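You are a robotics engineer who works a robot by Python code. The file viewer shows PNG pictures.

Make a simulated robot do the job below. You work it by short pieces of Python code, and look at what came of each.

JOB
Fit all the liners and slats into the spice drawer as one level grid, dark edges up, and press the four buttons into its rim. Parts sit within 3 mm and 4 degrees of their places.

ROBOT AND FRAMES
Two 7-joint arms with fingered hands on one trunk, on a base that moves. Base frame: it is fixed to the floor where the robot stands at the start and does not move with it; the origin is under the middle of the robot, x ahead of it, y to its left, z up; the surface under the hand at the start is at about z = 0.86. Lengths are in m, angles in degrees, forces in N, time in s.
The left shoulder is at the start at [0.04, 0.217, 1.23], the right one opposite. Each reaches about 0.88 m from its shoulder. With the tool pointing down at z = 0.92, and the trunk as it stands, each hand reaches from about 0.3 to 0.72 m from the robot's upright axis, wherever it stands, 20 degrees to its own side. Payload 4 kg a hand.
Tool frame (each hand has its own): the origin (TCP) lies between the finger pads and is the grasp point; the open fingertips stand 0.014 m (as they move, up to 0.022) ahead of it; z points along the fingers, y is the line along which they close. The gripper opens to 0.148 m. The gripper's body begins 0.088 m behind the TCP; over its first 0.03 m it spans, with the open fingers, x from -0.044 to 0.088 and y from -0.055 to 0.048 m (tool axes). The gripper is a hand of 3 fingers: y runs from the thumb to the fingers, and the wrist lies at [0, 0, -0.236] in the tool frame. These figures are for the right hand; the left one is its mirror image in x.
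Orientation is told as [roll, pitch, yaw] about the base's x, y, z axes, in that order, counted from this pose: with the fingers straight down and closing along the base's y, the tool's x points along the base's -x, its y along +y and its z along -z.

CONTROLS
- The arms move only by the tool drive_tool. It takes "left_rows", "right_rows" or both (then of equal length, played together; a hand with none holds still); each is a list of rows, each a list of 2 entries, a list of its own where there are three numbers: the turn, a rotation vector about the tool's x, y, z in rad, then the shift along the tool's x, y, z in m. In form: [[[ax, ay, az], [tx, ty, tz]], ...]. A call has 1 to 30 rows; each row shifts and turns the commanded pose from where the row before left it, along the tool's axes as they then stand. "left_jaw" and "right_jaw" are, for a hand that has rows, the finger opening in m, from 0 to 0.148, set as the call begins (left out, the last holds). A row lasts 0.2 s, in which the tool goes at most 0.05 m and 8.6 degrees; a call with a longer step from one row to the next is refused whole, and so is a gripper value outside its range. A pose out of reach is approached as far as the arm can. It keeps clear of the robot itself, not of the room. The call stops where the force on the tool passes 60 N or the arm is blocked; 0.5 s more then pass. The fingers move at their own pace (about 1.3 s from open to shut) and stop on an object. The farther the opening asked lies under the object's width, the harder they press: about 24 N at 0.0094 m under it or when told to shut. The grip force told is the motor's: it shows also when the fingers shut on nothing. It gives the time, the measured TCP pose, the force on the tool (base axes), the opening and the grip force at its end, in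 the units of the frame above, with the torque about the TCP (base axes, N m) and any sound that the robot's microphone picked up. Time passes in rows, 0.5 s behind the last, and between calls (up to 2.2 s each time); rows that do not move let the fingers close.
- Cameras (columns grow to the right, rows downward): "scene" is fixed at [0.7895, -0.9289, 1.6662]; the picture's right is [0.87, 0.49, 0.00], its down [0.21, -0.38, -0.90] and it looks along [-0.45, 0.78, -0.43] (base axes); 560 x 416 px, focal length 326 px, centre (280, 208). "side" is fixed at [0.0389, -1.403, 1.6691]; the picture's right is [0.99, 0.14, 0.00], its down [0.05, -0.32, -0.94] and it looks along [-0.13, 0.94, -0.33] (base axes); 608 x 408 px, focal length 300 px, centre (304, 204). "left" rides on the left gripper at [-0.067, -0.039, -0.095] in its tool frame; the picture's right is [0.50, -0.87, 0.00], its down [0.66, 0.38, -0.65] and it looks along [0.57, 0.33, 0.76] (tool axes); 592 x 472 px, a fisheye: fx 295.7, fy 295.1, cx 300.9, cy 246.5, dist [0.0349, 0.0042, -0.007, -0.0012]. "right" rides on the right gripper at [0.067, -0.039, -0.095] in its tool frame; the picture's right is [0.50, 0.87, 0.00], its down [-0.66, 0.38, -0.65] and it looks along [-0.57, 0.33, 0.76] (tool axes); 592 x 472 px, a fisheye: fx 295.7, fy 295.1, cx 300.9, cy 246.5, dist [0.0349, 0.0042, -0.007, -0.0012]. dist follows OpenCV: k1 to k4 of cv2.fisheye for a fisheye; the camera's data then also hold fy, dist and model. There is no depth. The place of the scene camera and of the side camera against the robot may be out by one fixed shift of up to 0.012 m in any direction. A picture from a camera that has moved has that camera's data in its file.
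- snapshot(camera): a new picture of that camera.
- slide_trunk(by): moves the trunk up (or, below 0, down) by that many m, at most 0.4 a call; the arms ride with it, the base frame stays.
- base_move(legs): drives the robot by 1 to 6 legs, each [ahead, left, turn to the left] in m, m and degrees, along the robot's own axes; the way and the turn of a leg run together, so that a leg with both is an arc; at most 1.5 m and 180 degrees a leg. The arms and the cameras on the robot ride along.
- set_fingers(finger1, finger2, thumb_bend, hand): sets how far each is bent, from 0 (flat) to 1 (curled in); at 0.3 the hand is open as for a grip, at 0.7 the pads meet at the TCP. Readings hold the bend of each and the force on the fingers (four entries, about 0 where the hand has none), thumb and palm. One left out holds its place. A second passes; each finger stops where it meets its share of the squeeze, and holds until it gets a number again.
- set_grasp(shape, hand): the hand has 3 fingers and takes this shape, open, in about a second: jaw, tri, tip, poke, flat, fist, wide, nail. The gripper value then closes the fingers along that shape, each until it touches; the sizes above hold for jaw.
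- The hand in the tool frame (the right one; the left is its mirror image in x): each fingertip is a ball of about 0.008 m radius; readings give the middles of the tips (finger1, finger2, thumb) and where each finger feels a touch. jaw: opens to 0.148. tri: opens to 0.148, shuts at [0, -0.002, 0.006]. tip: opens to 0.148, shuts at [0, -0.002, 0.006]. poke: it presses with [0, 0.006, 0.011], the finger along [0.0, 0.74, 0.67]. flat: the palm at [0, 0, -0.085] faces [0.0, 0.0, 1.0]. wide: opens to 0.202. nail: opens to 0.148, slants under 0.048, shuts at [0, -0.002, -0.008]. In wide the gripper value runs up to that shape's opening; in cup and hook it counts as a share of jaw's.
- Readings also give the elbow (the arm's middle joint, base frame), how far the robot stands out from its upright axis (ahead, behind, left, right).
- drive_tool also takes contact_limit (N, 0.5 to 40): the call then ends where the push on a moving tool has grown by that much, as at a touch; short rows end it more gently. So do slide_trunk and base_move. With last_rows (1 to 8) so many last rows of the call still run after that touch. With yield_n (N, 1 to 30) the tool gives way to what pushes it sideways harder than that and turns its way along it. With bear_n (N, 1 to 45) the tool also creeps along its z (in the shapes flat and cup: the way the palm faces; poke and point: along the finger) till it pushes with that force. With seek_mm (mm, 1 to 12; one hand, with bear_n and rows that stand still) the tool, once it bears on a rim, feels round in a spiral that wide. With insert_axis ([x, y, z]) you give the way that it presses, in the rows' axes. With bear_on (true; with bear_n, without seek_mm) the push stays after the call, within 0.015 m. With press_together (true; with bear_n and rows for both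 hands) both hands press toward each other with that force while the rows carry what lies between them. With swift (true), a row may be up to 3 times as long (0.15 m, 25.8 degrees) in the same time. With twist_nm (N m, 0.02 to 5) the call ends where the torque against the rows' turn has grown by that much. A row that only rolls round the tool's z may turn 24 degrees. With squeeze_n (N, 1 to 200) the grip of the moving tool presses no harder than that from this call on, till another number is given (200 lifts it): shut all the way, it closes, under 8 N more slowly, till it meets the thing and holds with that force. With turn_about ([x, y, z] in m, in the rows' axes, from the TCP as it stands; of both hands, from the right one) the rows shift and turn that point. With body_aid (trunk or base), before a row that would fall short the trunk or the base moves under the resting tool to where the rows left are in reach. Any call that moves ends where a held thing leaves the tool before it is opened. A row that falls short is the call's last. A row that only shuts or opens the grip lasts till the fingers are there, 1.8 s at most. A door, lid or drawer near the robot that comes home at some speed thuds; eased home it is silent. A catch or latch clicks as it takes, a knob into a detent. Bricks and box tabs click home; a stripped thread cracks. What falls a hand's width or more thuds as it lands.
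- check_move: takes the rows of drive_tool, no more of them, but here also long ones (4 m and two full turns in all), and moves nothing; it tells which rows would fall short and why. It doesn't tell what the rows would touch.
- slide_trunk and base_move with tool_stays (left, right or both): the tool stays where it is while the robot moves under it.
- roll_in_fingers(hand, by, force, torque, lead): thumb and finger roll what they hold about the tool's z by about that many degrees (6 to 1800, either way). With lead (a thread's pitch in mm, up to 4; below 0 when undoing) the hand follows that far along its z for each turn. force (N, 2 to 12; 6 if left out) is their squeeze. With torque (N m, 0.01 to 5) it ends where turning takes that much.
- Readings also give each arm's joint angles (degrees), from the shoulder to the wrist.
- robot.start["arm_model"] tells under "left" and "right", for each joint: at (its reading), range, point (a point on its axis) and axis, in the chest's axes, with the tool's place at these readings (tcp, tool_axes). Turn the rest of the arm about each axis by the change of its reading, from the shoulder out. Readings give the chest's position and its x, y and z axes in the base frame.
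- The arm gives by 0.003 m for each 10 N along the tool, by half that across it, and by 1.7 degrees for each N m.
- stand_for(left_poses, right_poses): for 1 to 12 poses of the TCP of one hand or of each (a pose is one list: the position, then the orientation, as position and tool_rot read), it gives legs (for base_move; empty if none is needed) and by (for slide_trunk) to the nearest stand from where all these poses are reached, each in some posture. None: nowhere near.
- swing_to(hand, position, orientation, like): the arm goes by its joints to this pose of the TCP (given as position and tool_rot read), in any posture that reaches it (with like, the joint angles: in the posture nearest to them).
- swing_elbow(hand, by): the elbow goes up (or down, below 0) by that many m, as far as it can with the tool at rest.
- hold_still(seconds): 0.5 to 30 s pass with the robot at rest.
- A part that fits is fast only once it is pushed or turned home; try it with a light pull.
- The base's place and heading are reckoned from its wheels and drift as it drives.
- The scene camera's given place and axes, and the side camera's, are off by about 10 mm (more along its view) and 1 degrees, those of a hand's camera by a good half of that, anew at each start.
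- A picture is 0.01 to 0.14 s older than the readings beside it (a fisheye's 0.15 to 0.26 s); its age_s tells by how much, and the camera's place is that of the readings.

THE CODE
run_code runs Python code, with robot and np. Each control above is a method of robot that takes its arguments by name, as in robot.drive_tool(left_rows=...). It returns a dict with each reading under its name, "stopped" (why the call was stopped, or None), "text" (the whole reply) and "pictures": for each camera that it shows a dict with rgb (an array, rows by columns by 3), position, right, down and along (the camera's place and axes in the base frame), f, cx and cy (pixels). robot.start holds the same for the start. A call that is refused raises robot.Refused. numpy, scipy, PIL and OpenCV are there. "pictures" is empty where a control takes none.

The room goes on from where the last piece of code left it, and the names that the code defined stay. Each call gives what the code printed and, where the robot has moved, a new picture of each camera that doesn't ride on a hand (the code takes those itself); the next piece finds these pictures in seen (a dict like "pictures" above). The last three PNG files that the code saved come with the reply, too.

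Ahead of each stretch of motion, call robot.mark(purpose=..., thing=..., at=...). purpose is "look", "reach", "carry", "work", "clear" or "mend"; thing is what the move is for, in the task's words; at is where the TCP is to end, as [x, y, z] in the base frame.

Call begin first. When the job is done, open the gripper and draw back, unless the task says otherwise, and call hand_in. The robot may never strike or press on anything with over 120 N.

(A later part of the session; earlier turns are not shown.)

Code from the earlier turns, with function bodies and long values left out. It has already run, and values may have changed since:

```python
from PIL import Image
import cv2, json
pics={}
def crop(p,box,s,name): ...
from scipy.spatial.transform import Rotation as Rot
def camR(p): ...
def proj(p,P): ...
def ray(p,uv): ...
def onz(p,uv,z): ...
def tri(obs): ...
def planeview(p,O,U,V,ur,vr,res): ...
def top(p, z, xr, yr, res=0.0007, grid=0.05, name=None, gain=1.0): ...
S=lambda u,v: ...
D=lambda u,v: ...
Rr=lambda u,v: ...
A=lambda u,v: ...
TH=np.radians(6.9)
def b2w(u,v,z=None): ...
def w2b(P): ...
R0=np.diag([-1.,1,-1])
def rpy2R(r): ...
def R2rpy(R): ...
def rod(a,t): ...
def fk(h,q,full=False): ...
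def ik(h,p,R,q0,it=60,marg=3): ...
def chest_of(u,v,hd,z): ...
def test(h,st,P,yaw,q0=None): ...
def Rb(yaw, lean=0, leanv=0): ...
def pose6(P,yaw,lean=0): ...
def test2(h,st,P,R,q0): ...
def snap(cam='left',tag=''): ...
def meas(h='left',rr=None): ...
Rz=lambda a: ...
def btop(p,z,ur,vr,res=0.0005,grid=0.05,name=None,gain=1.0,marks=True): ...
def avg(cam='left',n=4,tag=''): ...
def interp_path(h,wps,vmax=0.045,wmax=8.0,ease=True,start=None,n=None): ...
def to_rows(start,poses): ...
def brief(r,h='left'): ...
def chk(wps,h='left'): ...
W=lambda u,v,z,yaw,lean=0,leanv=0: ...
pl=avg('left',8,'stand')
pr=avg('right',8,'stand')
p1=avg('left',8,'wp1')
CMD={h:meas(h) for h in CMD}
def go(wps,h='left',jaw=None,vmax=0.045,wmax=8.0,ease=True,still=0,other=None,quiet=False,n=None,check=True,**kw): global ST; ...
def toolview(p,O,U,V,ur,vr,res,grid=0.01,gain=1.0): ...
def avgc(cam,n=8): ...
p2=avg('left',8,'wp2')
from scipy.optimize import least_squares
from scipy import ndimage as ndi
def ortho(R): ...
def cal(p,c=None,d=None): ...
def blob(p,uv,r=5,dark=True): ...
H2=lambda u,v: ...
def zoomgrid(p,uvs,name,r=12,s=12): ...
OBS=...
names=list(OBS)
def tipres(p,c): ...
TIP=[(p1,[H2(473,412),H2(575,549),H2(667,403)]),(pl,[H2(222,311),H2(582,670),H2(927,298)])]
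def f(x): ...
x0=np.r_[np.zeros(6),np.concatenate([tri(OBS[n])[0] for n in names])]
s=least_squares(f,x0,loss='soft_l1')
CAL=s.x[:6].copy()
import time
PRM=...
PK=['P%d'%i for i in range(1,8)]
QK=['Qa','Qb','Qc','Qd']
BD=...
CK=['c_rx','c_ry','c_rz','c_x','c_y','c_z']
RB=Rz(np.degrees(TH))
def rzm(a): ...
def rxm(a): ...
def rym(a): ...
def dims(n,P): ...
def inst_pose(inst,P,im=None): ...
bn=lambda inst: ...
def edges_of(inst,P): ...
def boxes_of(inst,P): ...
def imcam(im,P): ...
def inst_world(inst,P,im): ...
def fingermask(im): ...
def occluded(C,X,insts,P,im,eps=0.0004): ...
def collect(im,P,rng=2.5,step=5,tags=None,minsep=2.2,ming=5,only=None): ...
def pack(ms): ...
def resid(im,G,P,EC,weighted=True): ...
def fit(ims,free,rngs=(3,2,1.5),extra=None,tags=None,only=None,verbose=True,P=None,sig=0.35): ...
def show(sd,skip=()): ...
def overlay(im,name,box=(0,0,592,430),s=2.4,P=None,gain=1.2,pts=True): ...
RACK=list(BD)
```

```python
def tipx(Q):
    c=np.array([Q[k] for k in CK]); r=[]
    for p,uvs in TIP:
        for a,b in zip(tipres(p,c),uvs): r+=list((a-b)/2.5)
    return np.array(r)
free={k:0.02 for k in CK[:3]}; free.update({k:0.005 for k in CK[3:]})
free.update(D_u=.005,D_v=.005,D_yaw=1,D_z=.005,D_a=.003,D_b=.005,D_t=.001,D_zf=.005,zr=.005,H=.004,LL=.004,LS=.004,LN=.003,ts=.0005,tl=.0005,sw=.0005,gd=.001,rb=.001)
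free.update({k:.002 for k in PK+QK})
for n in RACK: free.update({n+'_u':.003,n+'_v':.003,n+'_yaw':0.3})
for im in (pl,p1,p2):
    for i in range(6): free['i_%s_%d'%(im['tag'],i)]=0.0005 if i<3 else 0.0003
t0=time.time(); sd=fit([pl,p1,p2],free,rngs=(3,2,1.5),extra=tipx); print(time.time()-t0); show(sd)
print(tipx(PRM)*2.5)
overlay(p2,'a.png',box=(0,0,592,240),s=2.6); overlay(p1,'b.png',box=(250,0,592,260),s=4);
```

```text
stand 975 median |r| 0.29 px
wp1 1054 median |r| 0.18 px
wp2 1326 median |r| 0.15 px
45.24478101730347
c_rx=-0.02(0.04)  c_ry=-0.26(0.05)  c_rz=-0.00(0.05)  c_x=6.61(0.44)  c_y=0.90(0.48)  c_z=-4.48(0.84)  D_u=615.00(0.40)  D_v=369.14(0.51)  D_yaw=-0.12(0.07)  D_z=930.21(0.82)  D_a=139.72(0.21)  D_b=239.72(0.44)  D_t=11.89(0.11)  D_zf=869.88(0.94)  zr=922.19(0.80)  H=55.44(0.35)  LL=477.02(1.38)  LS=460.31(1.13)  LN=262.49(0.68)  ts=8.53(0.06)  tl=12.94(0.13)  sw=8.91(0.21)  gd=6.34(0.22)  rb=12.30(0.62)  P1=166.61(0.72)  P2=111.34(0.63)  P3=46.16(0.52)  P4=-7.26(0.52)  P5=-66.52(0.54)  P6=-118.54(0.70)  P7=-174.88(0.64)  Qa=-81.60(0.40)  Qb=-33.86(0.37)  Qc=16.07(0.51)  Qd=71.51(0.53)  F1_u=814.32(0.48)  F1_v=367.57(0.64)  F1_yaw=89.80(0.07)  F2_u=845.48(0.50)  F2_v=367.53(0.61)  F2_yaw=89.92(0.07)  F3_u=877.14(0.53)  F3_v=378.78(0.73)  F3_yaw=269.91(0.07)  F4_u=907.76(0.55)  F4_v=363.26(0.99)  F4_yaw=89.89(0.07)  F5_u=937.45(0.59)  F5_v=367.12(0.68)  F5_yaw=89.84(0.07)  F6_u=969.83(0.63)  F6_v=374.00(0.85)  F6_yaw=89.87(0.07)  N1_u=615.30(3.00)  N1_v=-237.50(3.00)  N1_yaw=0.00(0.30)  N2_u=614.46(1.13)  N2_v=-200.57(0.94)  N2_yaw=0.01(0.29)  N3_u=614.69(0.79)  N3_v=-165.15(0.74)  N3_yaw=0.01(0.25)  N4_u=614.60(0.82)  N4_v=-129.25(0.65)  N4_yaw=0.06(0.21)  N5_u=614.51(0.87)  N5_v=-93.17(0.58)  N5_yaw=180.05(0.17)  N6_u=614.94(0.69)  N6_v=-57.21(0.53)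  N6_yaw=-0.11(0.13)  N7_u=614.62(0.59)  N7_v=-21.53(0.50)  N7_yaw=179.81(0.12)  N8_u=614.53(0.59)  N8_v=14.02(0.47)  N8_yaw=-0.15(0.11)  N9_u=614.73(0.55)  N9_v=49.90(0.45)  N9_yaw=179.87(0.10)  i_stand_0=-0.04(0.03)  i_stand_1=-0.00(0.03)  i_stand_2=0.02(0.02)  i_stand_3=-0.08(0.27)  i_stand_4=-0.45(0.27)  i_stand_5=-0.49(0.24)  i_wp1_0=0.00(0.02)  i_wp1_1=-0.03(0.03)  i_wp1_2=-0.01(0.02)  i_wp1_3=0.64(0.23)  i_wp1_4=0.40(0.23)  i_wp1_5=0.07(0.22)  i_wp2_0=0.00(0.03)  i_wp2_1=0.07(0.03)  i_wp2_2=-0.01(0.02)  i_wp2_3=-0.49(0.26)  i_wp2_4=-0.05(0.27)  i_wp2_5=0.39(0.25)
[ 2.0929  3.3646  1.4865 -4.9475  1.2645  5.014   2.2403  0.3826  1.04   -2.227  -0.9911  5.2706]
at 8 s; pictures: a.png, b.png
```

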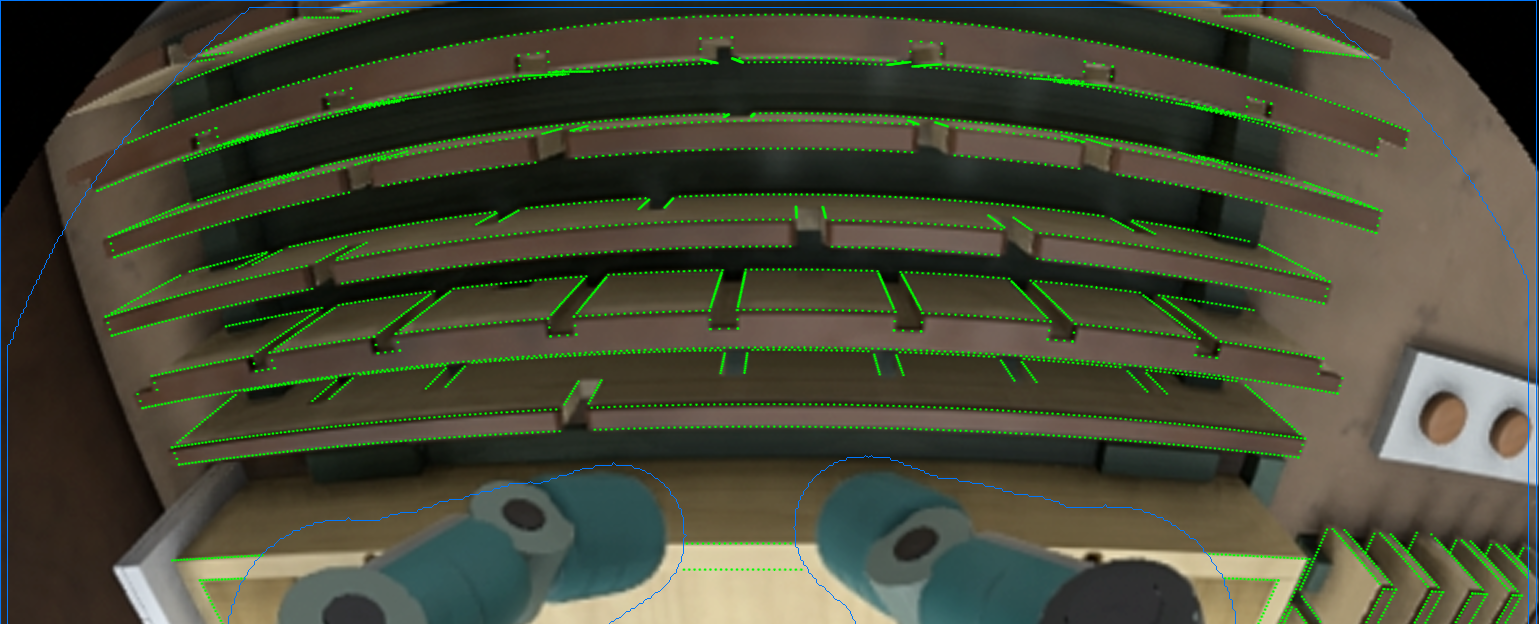

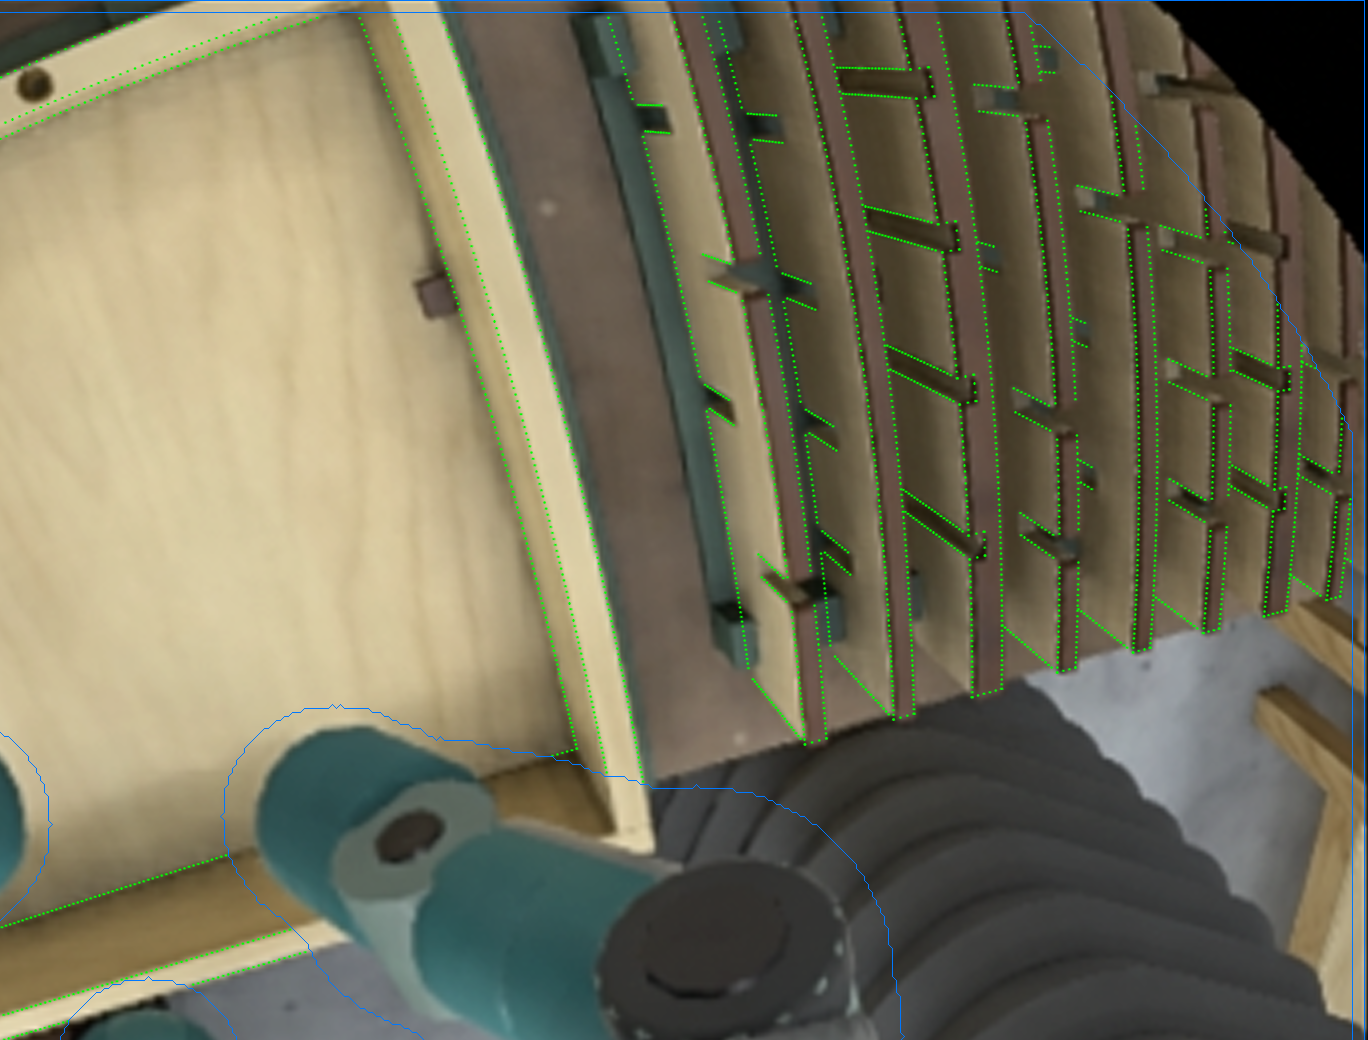

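```python
PRM.update(ts=0.008,tl=0.012,sw=0.009,gd=0.005,D_t=0.012,eb=0.0012)
_collect=collect
def collect(im,P,*a,**k):
    ms=_collect(im,P,*a,**k); C=imcam(im,P)['position']; cache={}
    for m in ms:
        m['face']=0.
        if m['tag'] in('top','grob','end','gro'):
            inst=m['inst']
            if inst not in cache:
                o,R=inst_world(inst,P,im); cache[inst]=(R.T@(C-o),edges_of(inst,P))
            c,E=cache[inst]; a_,b_,tag=E[m['ei']]
            if tag=='top': m['face']=float((c[1]-a_[1])*np.sign(a_[1])>0)
            elif tag=='grob': m['face']=float((c[1]-a_[1])*BD[bn(inst)]['side']>0)
            elif tag=='end': m['face']=float((c[0]-a_[0])*np.sign(a_[0])>0)
            else:
                keys=PK if BD[bn(inst)]['kind'][0]=='L' else QK; x=min((P[k] for k in keys),key=lambda x:abs(x-a_[0])); m['face']=float((c[0]-a_[0])*np.sign(x-a_[0])>0)
    return ms
def pack(ms):
    G={}
    for m in ms: G.setdefault(m['inst'],[]).append(m)
    return {k:{f:np.array([m[f] for m in v]) for f in('ei','t','uv','n','w','tag','face')} for k,v in G.items()}
def resid(im,G,P,EC,weighted=True):
    q=imcam(im,P); Xs=[]
    for inst,g in G.items():
        if inst not in EC: E=edges_of(inst,P); EC[inst]=(np.array([e[0] for e in E],float),np.array([e[1] for e in E],float))
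        a,b=EC[inst]; o,R=inst_world(inst,P,im); x=a[g['ei']]+g['t'][:,None]*(b-a)[g['ei']]; x[:,2]-=P['eb']*g['face']; Xs.append(o+x@R.T)
    if not Xs: return np.zeros(0)
    uv=proj(q,np.vstack(Xs)); cat=lambda k:np.concatenate([g[k] for g in G.values()])
    return ((uv-cat('uv'))*cat('n')).sum(1)*(cat('w') if weighted else 1)
free['eb']=0.001
sd=fit([pl,p1,p2],free,rngs=(2,1.5),extra=tipx); show(sd); print(tipx(PRM)*2.5)
T3={'F6':((0.973,0.367,0.923),270,10,1.23),'F6up':((0.94,0.367,0.99),270,5,1.23),'F5':((0.933,0.366,0.923),90,0,1.23),'linNear':((0.477,0.369,0.944),90,0,1.32),'linNear270':((0.486,0.369,0.944),270,0,1.32),'linNearIn':((0.52,0.369,0.99),90,0,1.32),'La_up':((0.529,0.389,0.99),90,0,1.3),'La_up270':((0.537,0.389,0.99),270,0,1.3),'Lc_up270':((0.635,0.369,0.99),270,0,1.23),'linL':((0.61,0.60,0.944),0,0,1.23),'linL180':((0.61,0.60,0.944),180,0,1.23),'linRup':((0.61,0.14,0.99),0,0,1.3),'linRup180':((0.61,0.14,0.99),180,0,1.3),'N9up':((0.61,0.05,0.99),0,0,1.23),'N9up180':((0.61,0.05,0.99),180,0,1.23),'N5180':((0.61,-0.09,0.92),180,0,1.23)}
for st in [(0.188,0.003,-34)]:
    for k,(P_,yw,ln,cz) in T3.items():
        rl=test2('left',st+(cz,),P_,Rb(yw,ln),np.array([90,80,-100,100,-125,100,min(yw-110.,160)]))
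        print('  %-10s L %.3f %s'%(k,rl[1],np.round(rl[0]).astype(int)),np.round(w2b(chest_of(*st,cz)[0]+chest_of(*st,cz)[1]@rl[2]),2))
```

```text
stand 972 median |r| 0.31 px
wp1 1052 median |r| 0.16 px
wp2 1360 median |r| 0.18 px
c_rx=-0.17(0.04)  c_ry=-0.28(0.05)  c_rz=0.06(0.05)  c_x=6.53(0.44)  c_y=0.56(0.48)  c_z=-5.16(0.84)  D_u=614.89(0.40)  D_v=369.99(0.54)  D_yaw=-0.18(0.07)  D_z=930.75(0.82)  D_a=139.86(0.21)  D_b=240.06(0.47)  D_t=11.99(0.10)  D_zf=870.47(0.93)  zr=923.68(0.81)  H=57.79(0.42)  LL=477.31(1.31)  LS=461.52(1.04)  LN=263.18(0.63)  ts=8.04(0.08)  tl=11.89(0.13)  sw=9.09(0.19)  gd=5.19(0.20)  rb=12.31(0.64)  P1=167.83(0.63)  P2=112.08(0.54)  P3=46.20(0.46)  P4=-7.84(0.48)  P5=-67.47(0.50)  P6=-119.62(0.52)  P7=-175.52(0.55)  Qa=-81.86(0.38)  Qb=-33.94(0.35)  Qc=15.87(0.43)  Qd=71.61(0.48)  F1_u=814.24(0.48)  F1_v=368.04(0.60)  F1_yaw=89.78(0.07)  F2_u=845.00(0.50)  F2_v=368.24(0.58)  F2_yaw=89.80(0.07)  F3_u=877.09(0.53)  F3_v=378.60(0.69)  F3_yaw=269.82(0.07)  F4_u=907.81(0.55)  F4_v=364.55(0.88)  F4_yaw=89.82(0.07)  F5_u=937.89(0.59)  F5_v=367.91(0.66)  F5_yaw=89.78(0.07)  F6_u=969.57(0.63)  F6_v=374.36(0.83)  F6_yaw=89.81(0.07)  N1_u=615.30(3.00)  N1_v=-237.50(3.00)  N1_yaw=-0.00(0.30)  N2_u=613.68(0.92)  N2_v=-200.69(0.94)  N2_yaw=0.01(0.29)  N3_u=613.77(0.72)  N3_v=-164.94(0.75)  N3_yaw=0.01(0.25)  N4_u=614.03(0.77)  N4_v=-128.92(0.65)  N4_yaw=0.01(0.21)  N5_u=613.94(0.79)  N5_v=-93.12(0.57)  N5_yaw=180.00(0.15)  N6_u=614.09(0.73)  N6_v=-57.49(0.53)  N6_yaw=-0.15(0.13)  N7_u=613.84(0.57)  N7_v=-21.45(0.50)  N7_yaw=179.79(0.11)  N8_u=614.01(0.56)  N8_v=14.63(0.47)  N8_yaw=-0.27(0.11)  N9_u=614.29(0.54)  N9_v=50.59(0.45)  N9_yaw=179.82(0.11)  i_stand_0=-0.06(0.03)  i_stand_1=0.00(0.03)  i_stand_2=0.03(0.02)  i_stand_3=-0.17(0.26)  i_stand_4=-0.51(0.27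)  i_stand_5=-0.39(0.23)  i_wp1_0=0.04(0.02)  i_wp1_1=-0.04(0.03)  i_wp1_2=-0.02(0.02)  i_wp1_3=0.78(0.23)  i_wp1_4=0.55(0.23)  i_wp1_5=-0.07(0.22)  i_wp2_0=-0.02(0.03)  i_wp2_1=0.07(0.03)  i_wp2_2=-0.01(0.02)  i_wp2_3=-0.55(0.26)  i_wp2_4=-0.08(0.27)  i_wp2_5=0.45(0.25)  eb=-0.01(0.21)
[ 2.69    3.6279  1.8712 -5.1569  1.3869  5.1978  3.1788  1.0689  1.4274 -2.8174 -1.4683  5.6534]
  F6         L 0.000 [  81   67  -96   34 -103   82  156] [0.66 0.34 1.2 ]
  F6up       L 0.000 [  92   73  -96   45 -118   99  156] [0.64 0.37 1.23]
  F5         L 0.000 [  83   67  -99   33 -107   95  -29] [0.66 0.34 1.21]
  linNear    L 0.000 [  79  131 -127  140 -142   67   33] [0.32 0.53 1.34]
  linNear270 L 0.077 [ 117  144 -124  135 -154  120  169] [0.25 0.5  1.22]
  linNearIn  L 0.000 [  83  131 -113  139 -132   82   21] [0.32 0.53 1.33]
  La_up      L 0.000 [  86  134 -107  136 -129   88   12] [0.3  0.53 1.31]
  La_up270   L 0.000 [ 114  140 -110  135 -150  125  167] [0.29 0.51 1.18]
  Lc_up270   L 0.000 [ 119  121 -105  124 -148  137  167] [0.41 0.51 1.15]
  linL       L 0.000 [  89  128 -100   85 -117   95 -128] [0.34 0.53 1.23]
  linL180    L 0.000 [  89  128 -100   85 -117   95   52] [0.34 0.53 1.23]
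  linRup     L 0.000 [  81   82 -100  141 -134   95  -24] [0.6  0.41 1.28]
  linRup180  L 0.000 [  81   82 -100  141 -134   95  156] [0.6  0.41 1.28]
  N9up       L 0.000 [  88   65  -89  139 -126  109  -17] [0.67 0.32 1.23]
  N9up180    L 0.000 [  88   65  -89  139 -126  109  163] [0.67 0.32 1.23]
  N5180      L 0.000 [  76   40  -87  120 -137  109  169] [0.7  0.18 1.16]
at 8 s; pictures: none, as the robot has not moved
```

```python
pr2=avg('right',8,'r2'); pr['tag']='r1'
for im in (pr,pr2): im['insts']=['D']+RACK
def fingermask(im):
    cc=np.array([PRM[k] for k in CK]) if im['cam']=='left' else np.array([PRM.get('r'+k,0) for k in CK])
    q=cal(im,cc); tp,tR=im['tcp']; m=np.zeros((472,592),np.uint8)
    for t in im['tips']:
        t=np.array(t); rr=np.hypot(t[0],t[1]); e=np.r_[t[:2]/rr,0]; f=(rr-0.0235)/(0.082-0.0235)
        pts=[t,e*(rr+0.011-0.012*f)+[0,0,-0.011],e*(0.048+0.019*f)+[0,0,-0.036-0.008*f],e*0.033+[0,0,-0.085]]
        for (a,b),rad in zip(zip(pts[:-1],pts[1:]),(0.0105,0.011,0.012)):
            for s_ in np.linspace(0,1,12):
                X=tp+tR@(a+(b-a)*s_); uv=proj(q,X)
                if uv[0]>-100: cv2.circle(m,(int(uv[0]),int(uv[1])),int(rad/np.linalg.norm(X-q['position'])*305)+2,1,-1)
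    m[415:]=1
    yy,xx=np.mgrid[:472,:592]; m[np.hypot(xx-300.9,yy-246.5)>335]=1; m[:4]=1; m[:,:4]=1; m[:,-4:]=1
    return m>0
# rough start for the right camera from a few points
def corner(inst,x):
    o,R=inst_pose(inst,PRM); return o+R@np.array(x)
pts=[(corner('N1',(-0.1316,0,0)),H2(736,131)),(corner('N1',(0.1316,0,0)),H2(701,532)),(corner('N3',(-0.1316,0,0)),H2(871,144)),(corner('N3',(0.1316,0,0)),H2(797,529)),(corner('N9',(0.1316,0,0)),H2(1151,212)),(corner('N6',(-0.1316,0,0)),H2(1034,176))]
tp,tR=pr['tcp']; tipuv=[H2(958,272),H2(578,675),H2(185,283)]
def f(c):
    q=cal(pr,c); return np.r_[np.concatenate([proj(q,X)-uv for X,uv in pts]),np.concatenate([(proj(q,tp+tR@np.array(t))-uv)/3 for t,uv in zip(pr['tips'],tipuv)]),c[:3]/0.02,c[3:]/0.01]
s=least_squares(f,np.zeros(6)); print(s.x,s.fun.round(1))
for k,x in zip(CK,s.x): PRM['r'+k]=float(x)
pr.pop('mask',None)
fr={'r'+k:(0.02 if i<3 else 0.004) for i,k in enumerate(CK)}; fr.update(N1_u=.002,N1_v=.002)
sd=fit([pr,pr2],fr,rngs=(3,2,1.5)); show(sd)
q=imcam(pr,PRM); q2=imcam(pr2,PRM)
print('wall',[w2b(onz(q,H2(*uv),0)) for uv in [(260,351),(450,331),(635,325)]])
print('table back',[w2b(onz(q,H2(*uv),0.86)) for uv in [(637,655),(900,638)]],'front',[w2b(onz(q,H2(*uv),0.86)) for uv in [(652,48),(900,70)]])
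overlay(pr,'a.png'); overlay(pr2,'b.png')
a=btop(q,0,(0.85,1.15),(-0.9,-0.1),0.001,gain=1.5); b=btop(q2,0,(0.85,1.15),(-0.9,-0.1),0.001,gain=1.5); Image.fromarray(np.vstack([a,b])).save('c.png')
```

```text
[0.0029 0.0314 0.0175 0.0025 0.0024 0.0114] [ 0.3  1.5 -0.9  0.6  1.7  0.1 -0.3 -1.  -0.9 -1.2  0.9 -0.1 -1.1 -0.2  0.  -0.2 -0.5 -0.2  0.1  1.6  0.9  0.2  0.2  1.1]
r1 490 median |r| 0.33 px
r2 197 median |r| 0.37 px
rc_rx=0.28(0.09)  rc_ry=1.16(0.07)  rc_rz=0.33(0.05)  rc_x=6.43(0.36)  rc_y=5.90(0.69)  rc_z=6.92(0.72)  N1_u=614.62(0.52)  N1_v=-237.24(0.17)
wall [array([ 1.0049, -1.1387,  0.    ]), array([ 1.    , -0.6386,  0.    ]), array([ 1.004 , -0.2196,  0.    ])]
table back [array([ 0.9977, -0.2719,  0.86  ]), array([1.0019, 0.0434, 0.86  ])] front [array([ 0.4403, -0.2724,  0.86  ]), array([ 0.4378, -0.1225,  0.86  ])]
at 8 s; pictures: a.png, b.png, c.png
```

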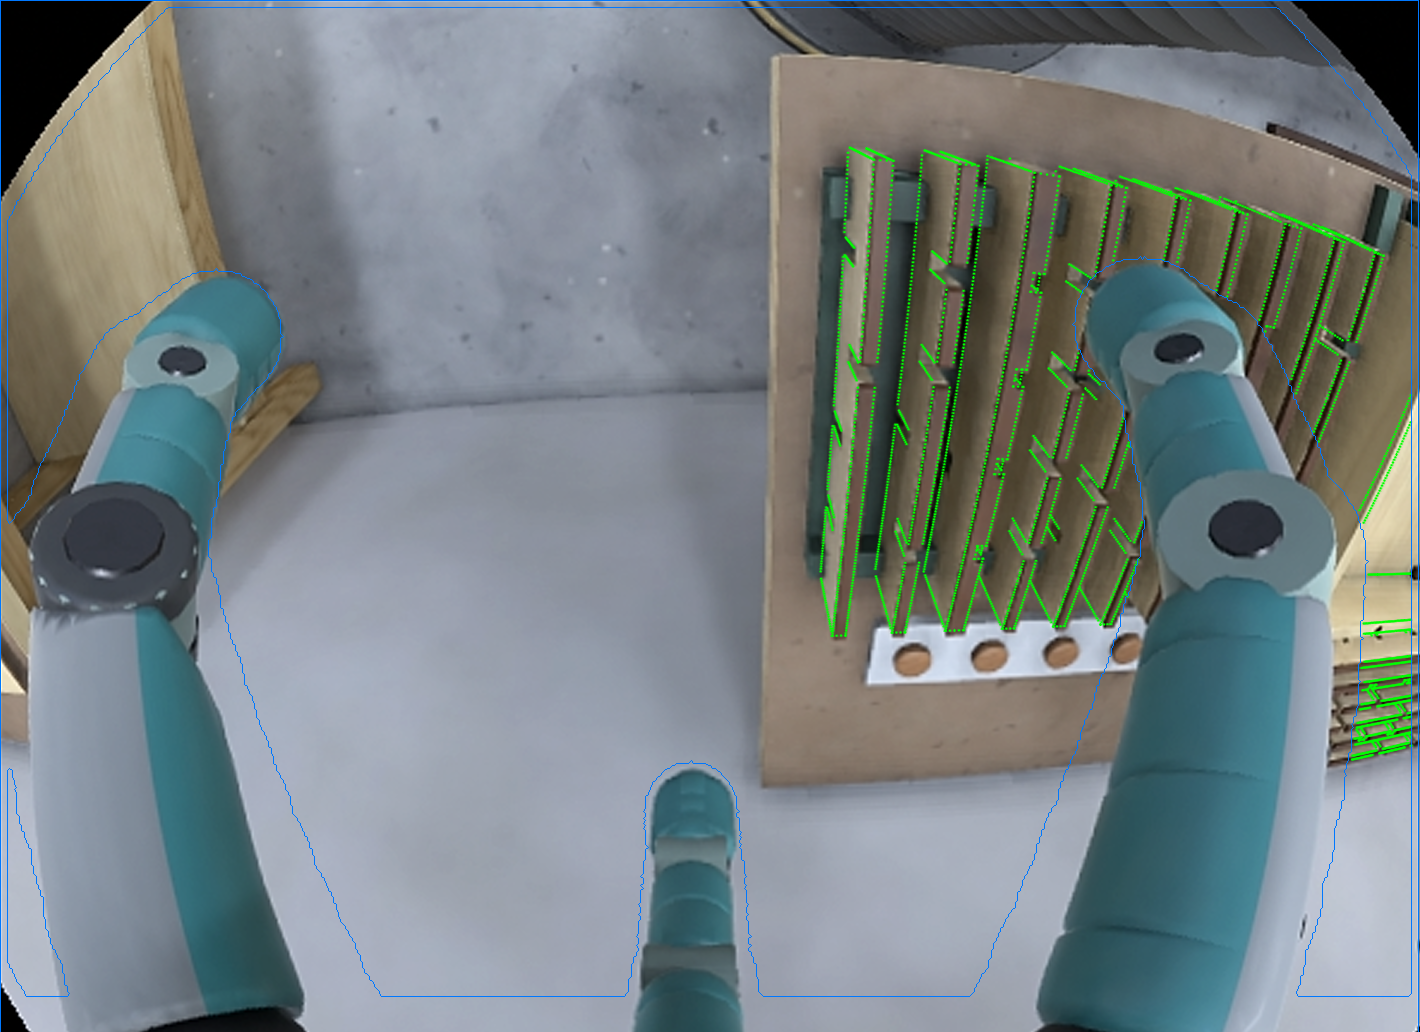

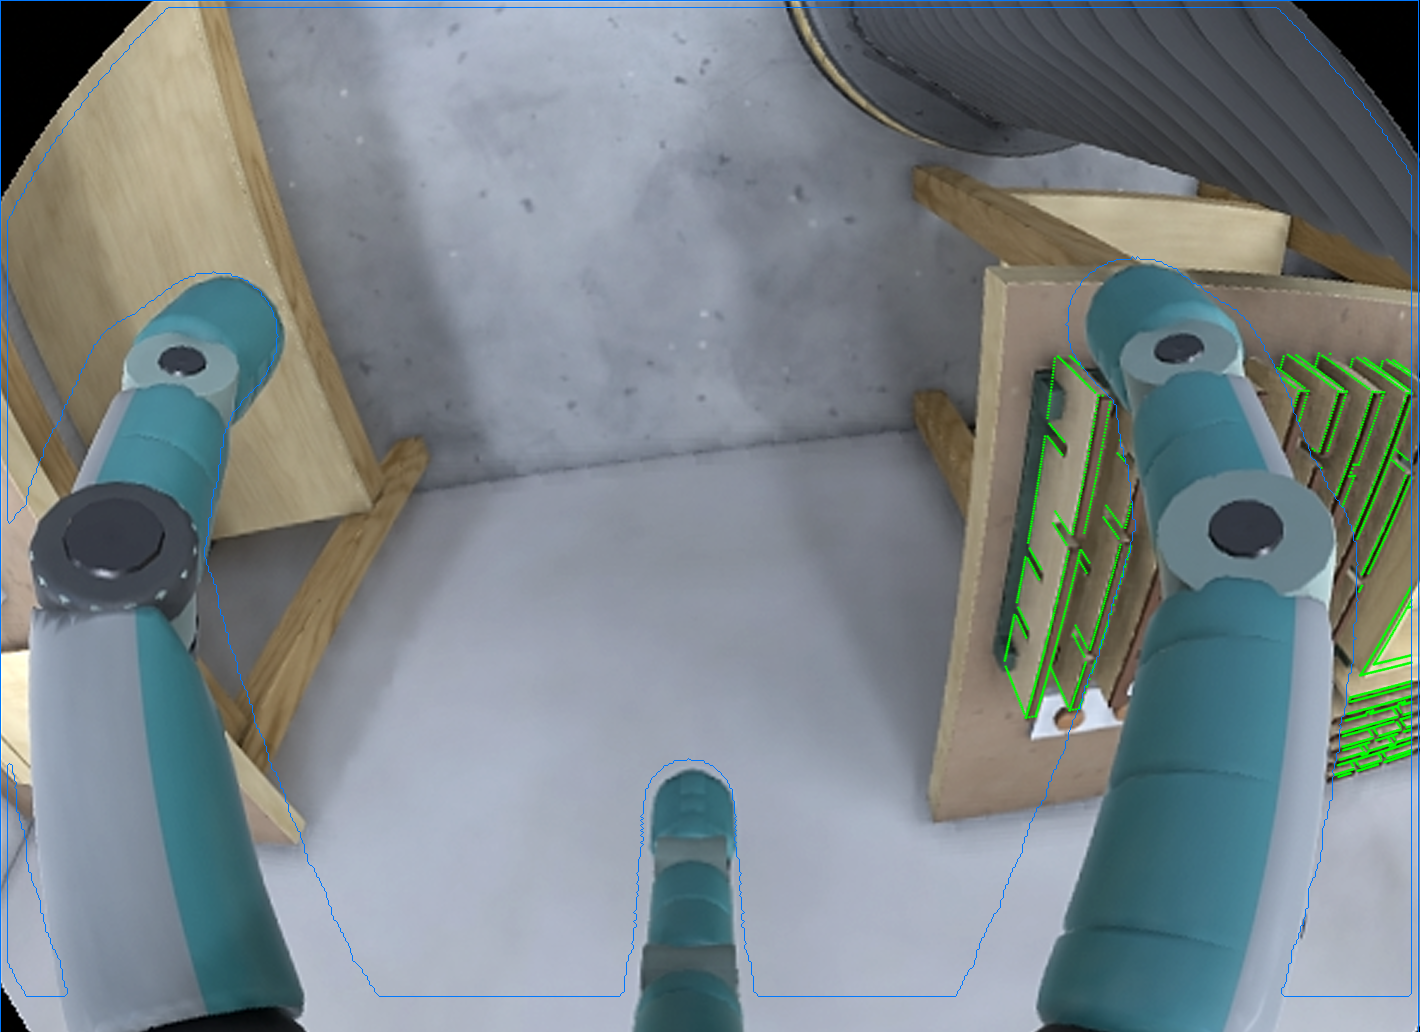

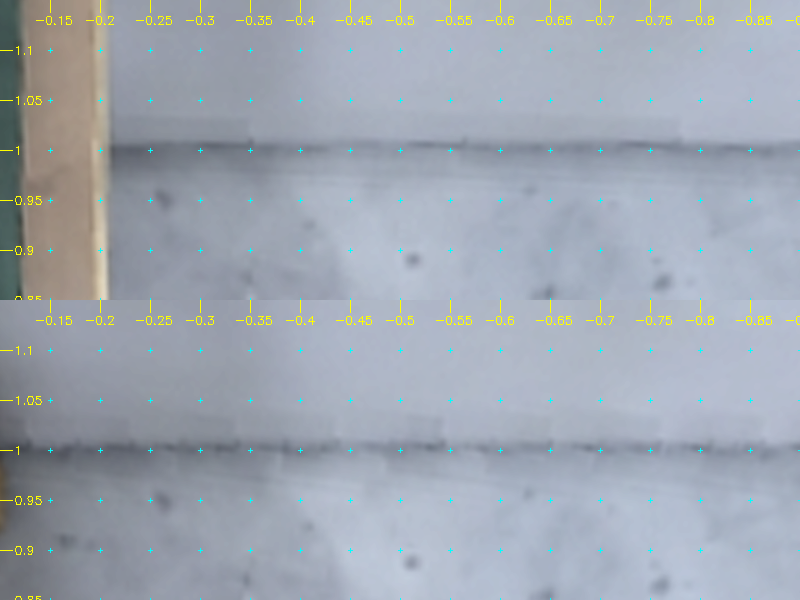

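```python
for im in (pl,p1,p2,pr,pr2): im['old']=True
robot.mark(purpose='reach',thing='long liner',at=list(b2w(0.932,0.366,0.925)))
r=robot.base_move(legs=[[-0.0103,0.0369,-2.6]]); ST=r
CMD={h:meas(h) for h in CMD}; brief(r); print(r['robot x, y, heading'],w2b(r['chest position']))
chk([W(0.925,0.366,0.975,90,4),W(0.9325,0.366,0.925,90,4)])
```

```text
t 9.6 stop=None  uvz [0.8727 0.3502 1.069 ] rpy [ 0.2 -0.1 27.5]  err mm [0. 0. 0.] deg [0. 0. 0.]
   F [-0.1 -0.6  0. ] M [0.05 0.01 0.  ] w 0.0307 gf 0.0 ff [0.1, 0.1, 0.0, 0.1, 0.0, 0.0] q [137.7, 79.5, -133.4, 67.8, -124.7, 118.8, -83.4] chest z 1.2213
[0.1814, 0.0275, -27.1] [0.1867 0.0027 1.2213]
every row is in reach
left fingertips at the last pose, as now bent (base frame): [[0.866, 0.494, 0.92], [0.87, 0.453, 0.92], [0.903, 0.478, 0.922]]
at 10 s; pictures: scene, side
```

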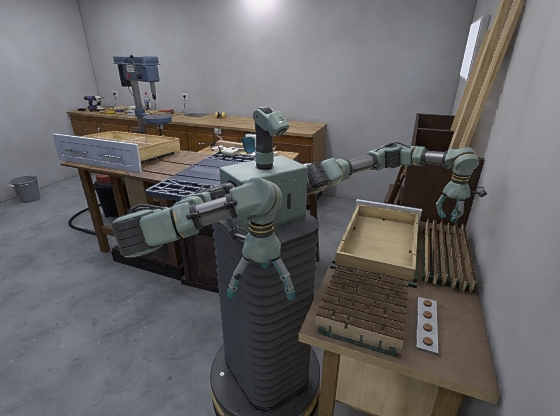

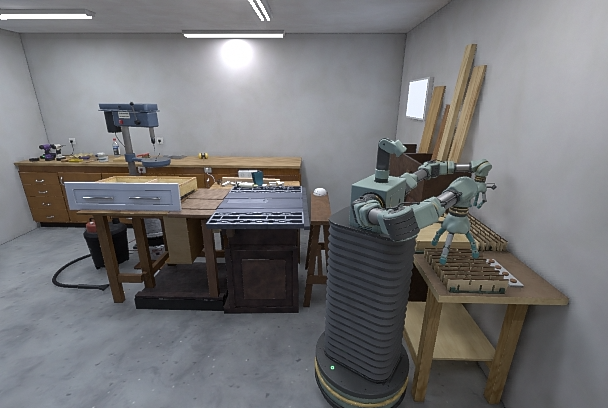

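```python
p3=avg('left',8,'wp3'); p3['insts']=['D']+RACK
r=go([W(0.905,0.362,1.01,75,3),W(0.9315,0.366,0.962,89.8,3)],jaw=0.027)
print(r['left_fingertips'])
p4=avg('left',8,'hF5'); p4['insts']=['D']+RACK
overlay(p3,'a.png'); overlay(p4,'b.png');
```

```text
t 12.8 stop=None  uvz [0.9283 0.3669 0.9648] rpy [-3.   0.  89.7]  err mm [-3.2  0.9  2.8] deg [-0.01  0.   -0.1 ]
   F [ 0.6 -0.8 -0.8] M [-0.01 -0.01  0.01] w 0.0273 gf 0.0 ff [0.1, 0.0, 0.0, 0.0, 0.0, 0.0] q [100.7, 74.0, -115.8, 49.2, -105.2, 92.0, -20.0] chest z 1.2323
   >> left joints allow a turn about the tool's z of: [150.0, -190.0]
[[-0.0188, 0.0112, 0.0051], [0.0183, 0.011, 0.0059], [0.0001, -0.0215, 0.0057]]
at 13 s; pictures: scene, side, a.png, b.png
```

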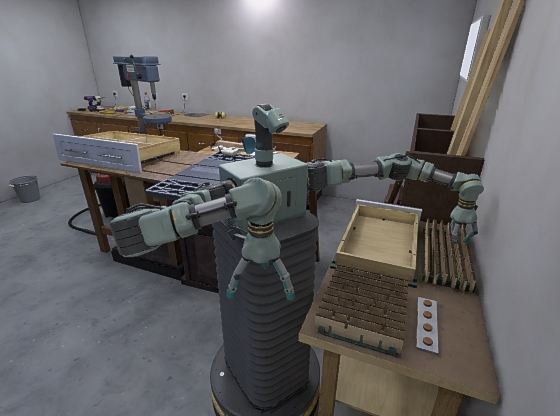

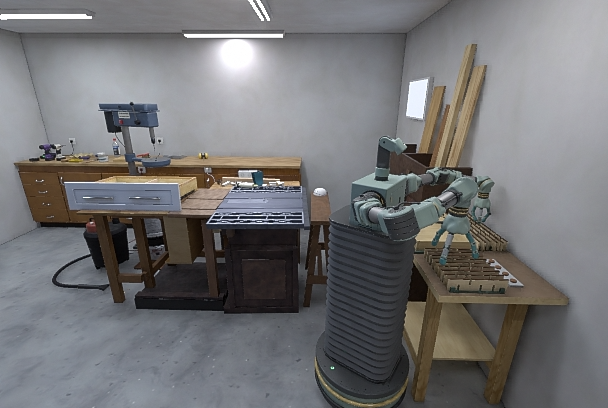

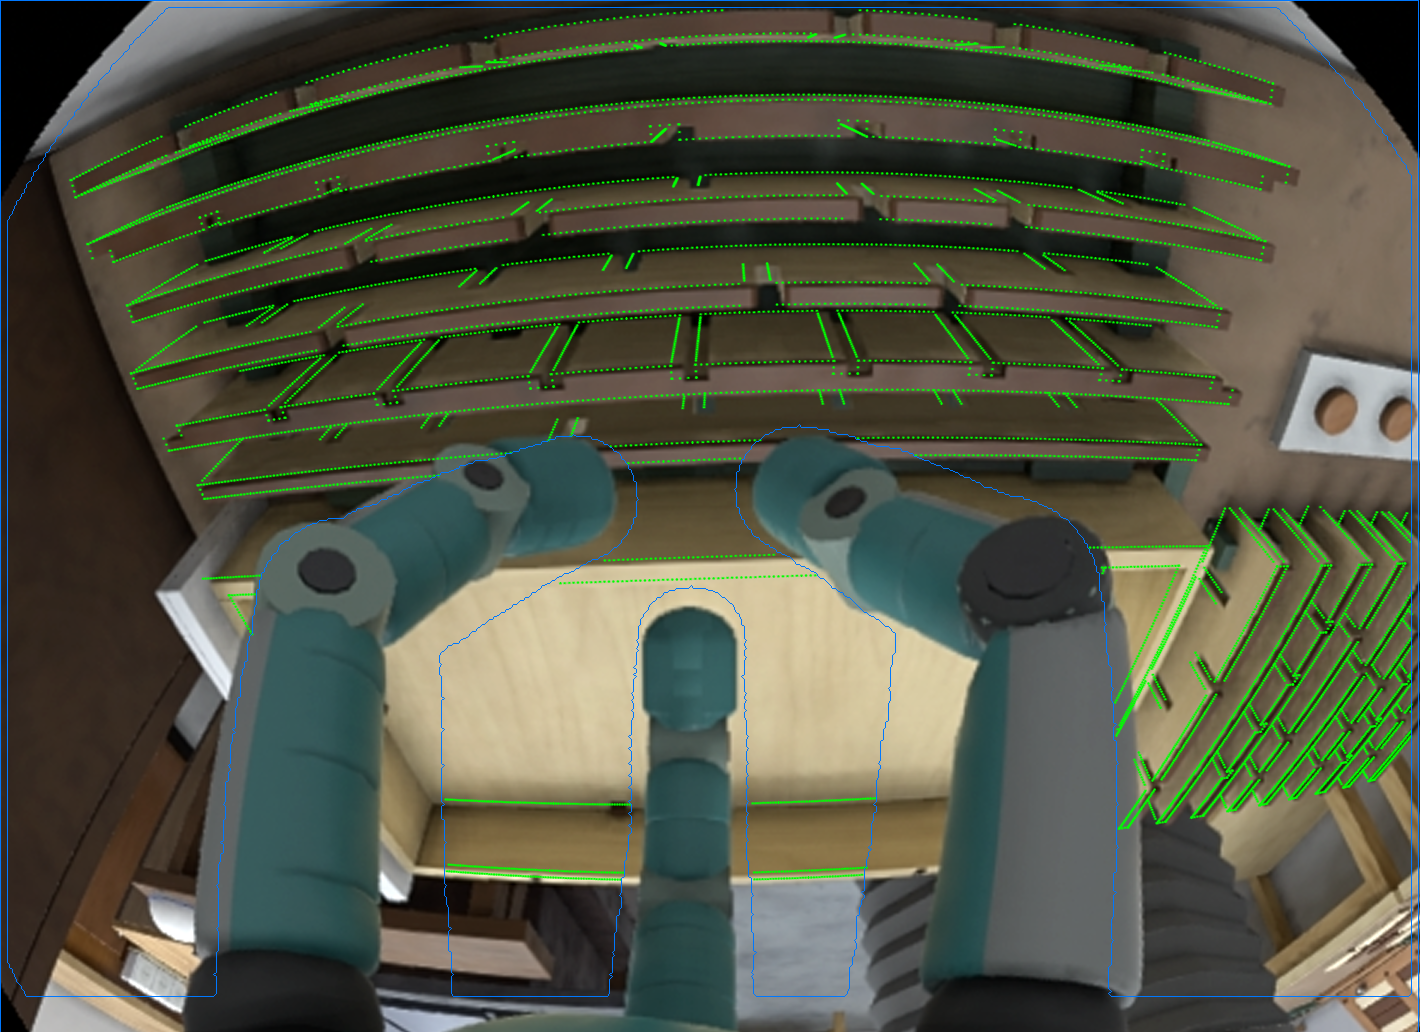

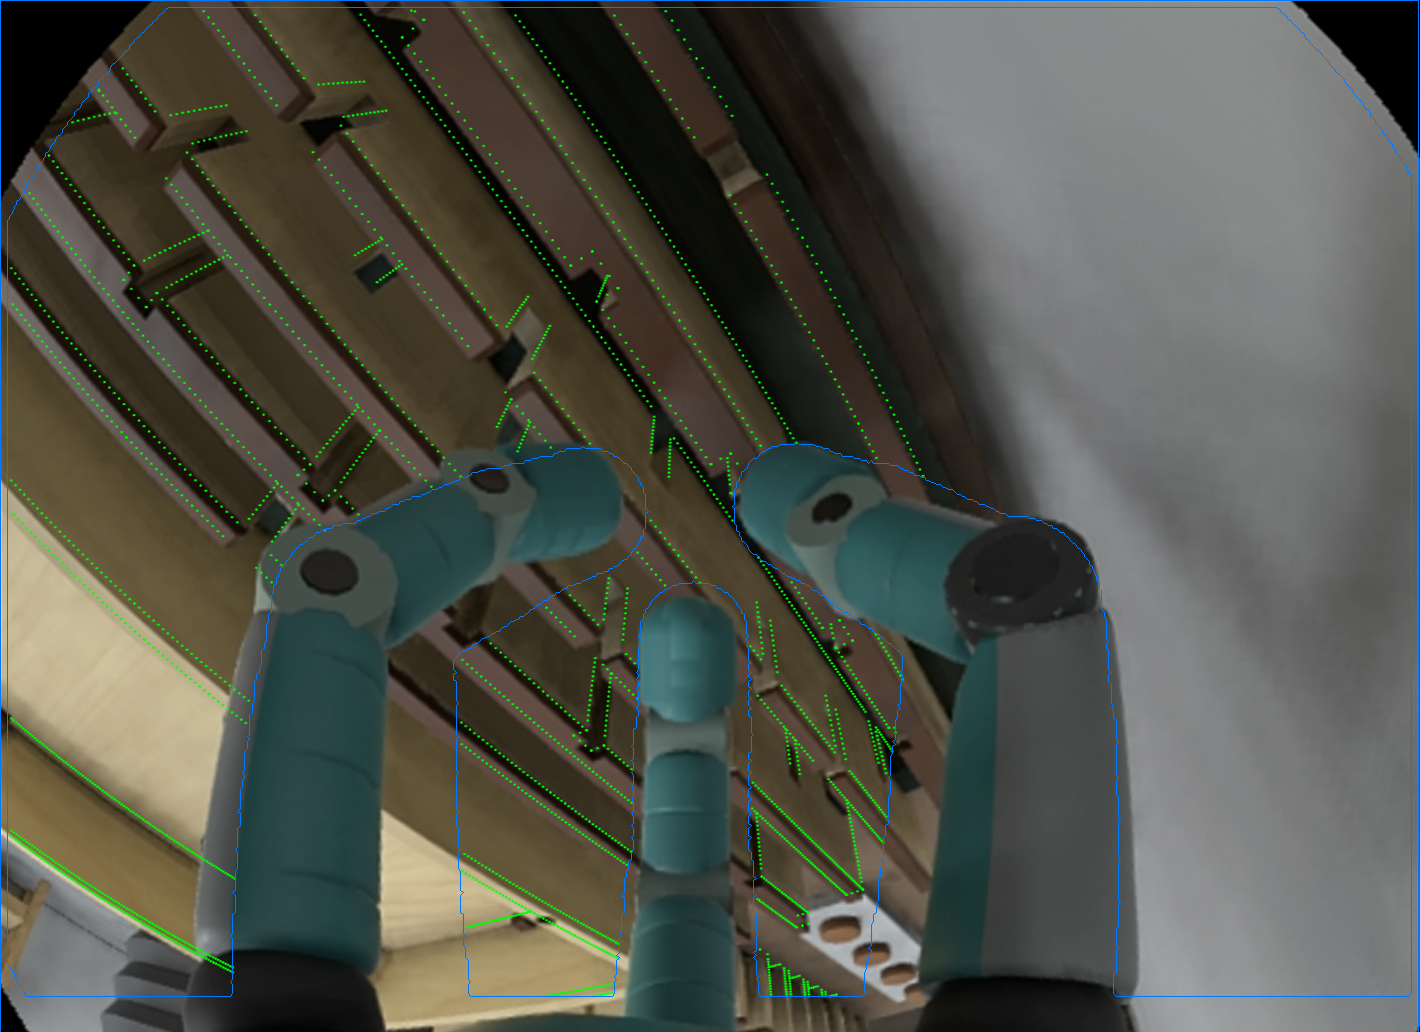

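```python
rel=[]
for im in (pl,p1,p2,p3,p4):
    tp,tR=im['tcp']; Rc=tR.T@ortho(camR(im)); t=tR.T@(im['position']-tp); rel.append((t,Rc)); print(im['tag'],t*1e3,np.degrees(Rot.from_matrix(Rc).as_rotvec()))
for i in range(2):
    a=robot.snapshot(camera='left')['pictures']['left']; print(a['position'],p4['position'],a['along'],p4['along'])
```

```text
stand [-67.8006 -39.4049 -92.463 ] [-37.1198  21.4041 -57.263 ]
wp1 [-67.1282 -38.7994 -92.983 ] [-37.0381  21.3141 -57.2847]
wp2 [-66.1586 -38.2131 -92.2654] [-36.9377  21.2592 -57.4199]
wp3 [-66.5785 -38.9675 -93.7205] [-37.0556  21.3779 -57.2608]
hF5 [-68.4048 -38.4416 -93.7166] [-36.9682  21.4253 -57.4105]
[0.9029 0.5476 1.0604] [0.9029 0.5476 1.0604] [-0.2187 -0.5965 -0.7723] [-0.2187 -0.5965 -0.7723]
[0.9029 0.5476 1.0604] [0.9029 0.5476 1.0604] [-0.2187 -0.5965 -0.7723] [-0.2187 -0.5965 -0.7723]
at 13 s; pictures: none, as the robot has not moved
```

```python
r=robot.hold_still(seconds=0.5); brief(r); print(r['left_position'],r['chest position'],r['left_fingertips'],r['pictures'].keys())
a=robot.snapshot(camera='left')['pictures']['left']; print(a['position'])
tp,tR=meas('left',r); print(tR.T@(a['position']-tp)*1e3,np.degrees(Rot.from_matrix(tR.T@ortho(camR(a))).as_rotvec()))
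s0=robot.start; tp,tR=meas('left',s0); a=pics['left']; print(tR.T@(a['position']-tp)*1e3,np.degrees(Rot.from_matrix(tR.T@ortho(camR(a))).as_rotvec()))
tp,tR=meas('right',s0); a=pics['right']; print(tR.T@(a['position']-tp)*1e3)
def fkw(r,h='left'):
    p,R=fk(h,r[h+'_joint angles']); C=np.array(r['chest axes']).T; return np.array(r['chest position'])+C@p,C@R
for rr in (s0,ST,r): print((fkw(rr)[0]-np.array(rr['left_position']))*1e3)
```

```text
t 13.3 stop=None  uvz [0.9285 0.3667 0.9646] rpy [-3.   0.  89.7]  err mm [-3.   0.7  2.6] deg [-0.01  0.   -0.1 ]
   F [-0.1 -0.2  0.2] M [-0.02 -0.01  0.  ] w 0.0273 gf 0.1 ff [0.0, 0.1, 0.0, 0.0, 0.0, 0.0] q [100.7, 73.9, -115.8, 49.2, -105.2, 92.0, -20.0] chest z 1.2323
[0.8777, 0.4756, 0.9646] [0.1865, 0.0266, 1.2323] [[-0.0188, 0.0112, 0.0051], [0.0183, 0.011, 0.0059], [0.0001, -0.0215, 0.0057]] dict_keys([])
[0.9033 0.5474 1.0602]
[-68.3818 -38.64   -93.7062] [-36.9957  21.3852 -57.4017]
[-66.1019 -38.8502 -94.9479] [-36.9951  21.3893 -57.4292]
[ 68.0288 -39.5371 -95.2814]
[-6.9091 -0.4849  3.3361]
[-4.1943  2.5167  3.3505]
[-3.6351  1.736   3.6317]
at 13 s; pictures: scene, side
```

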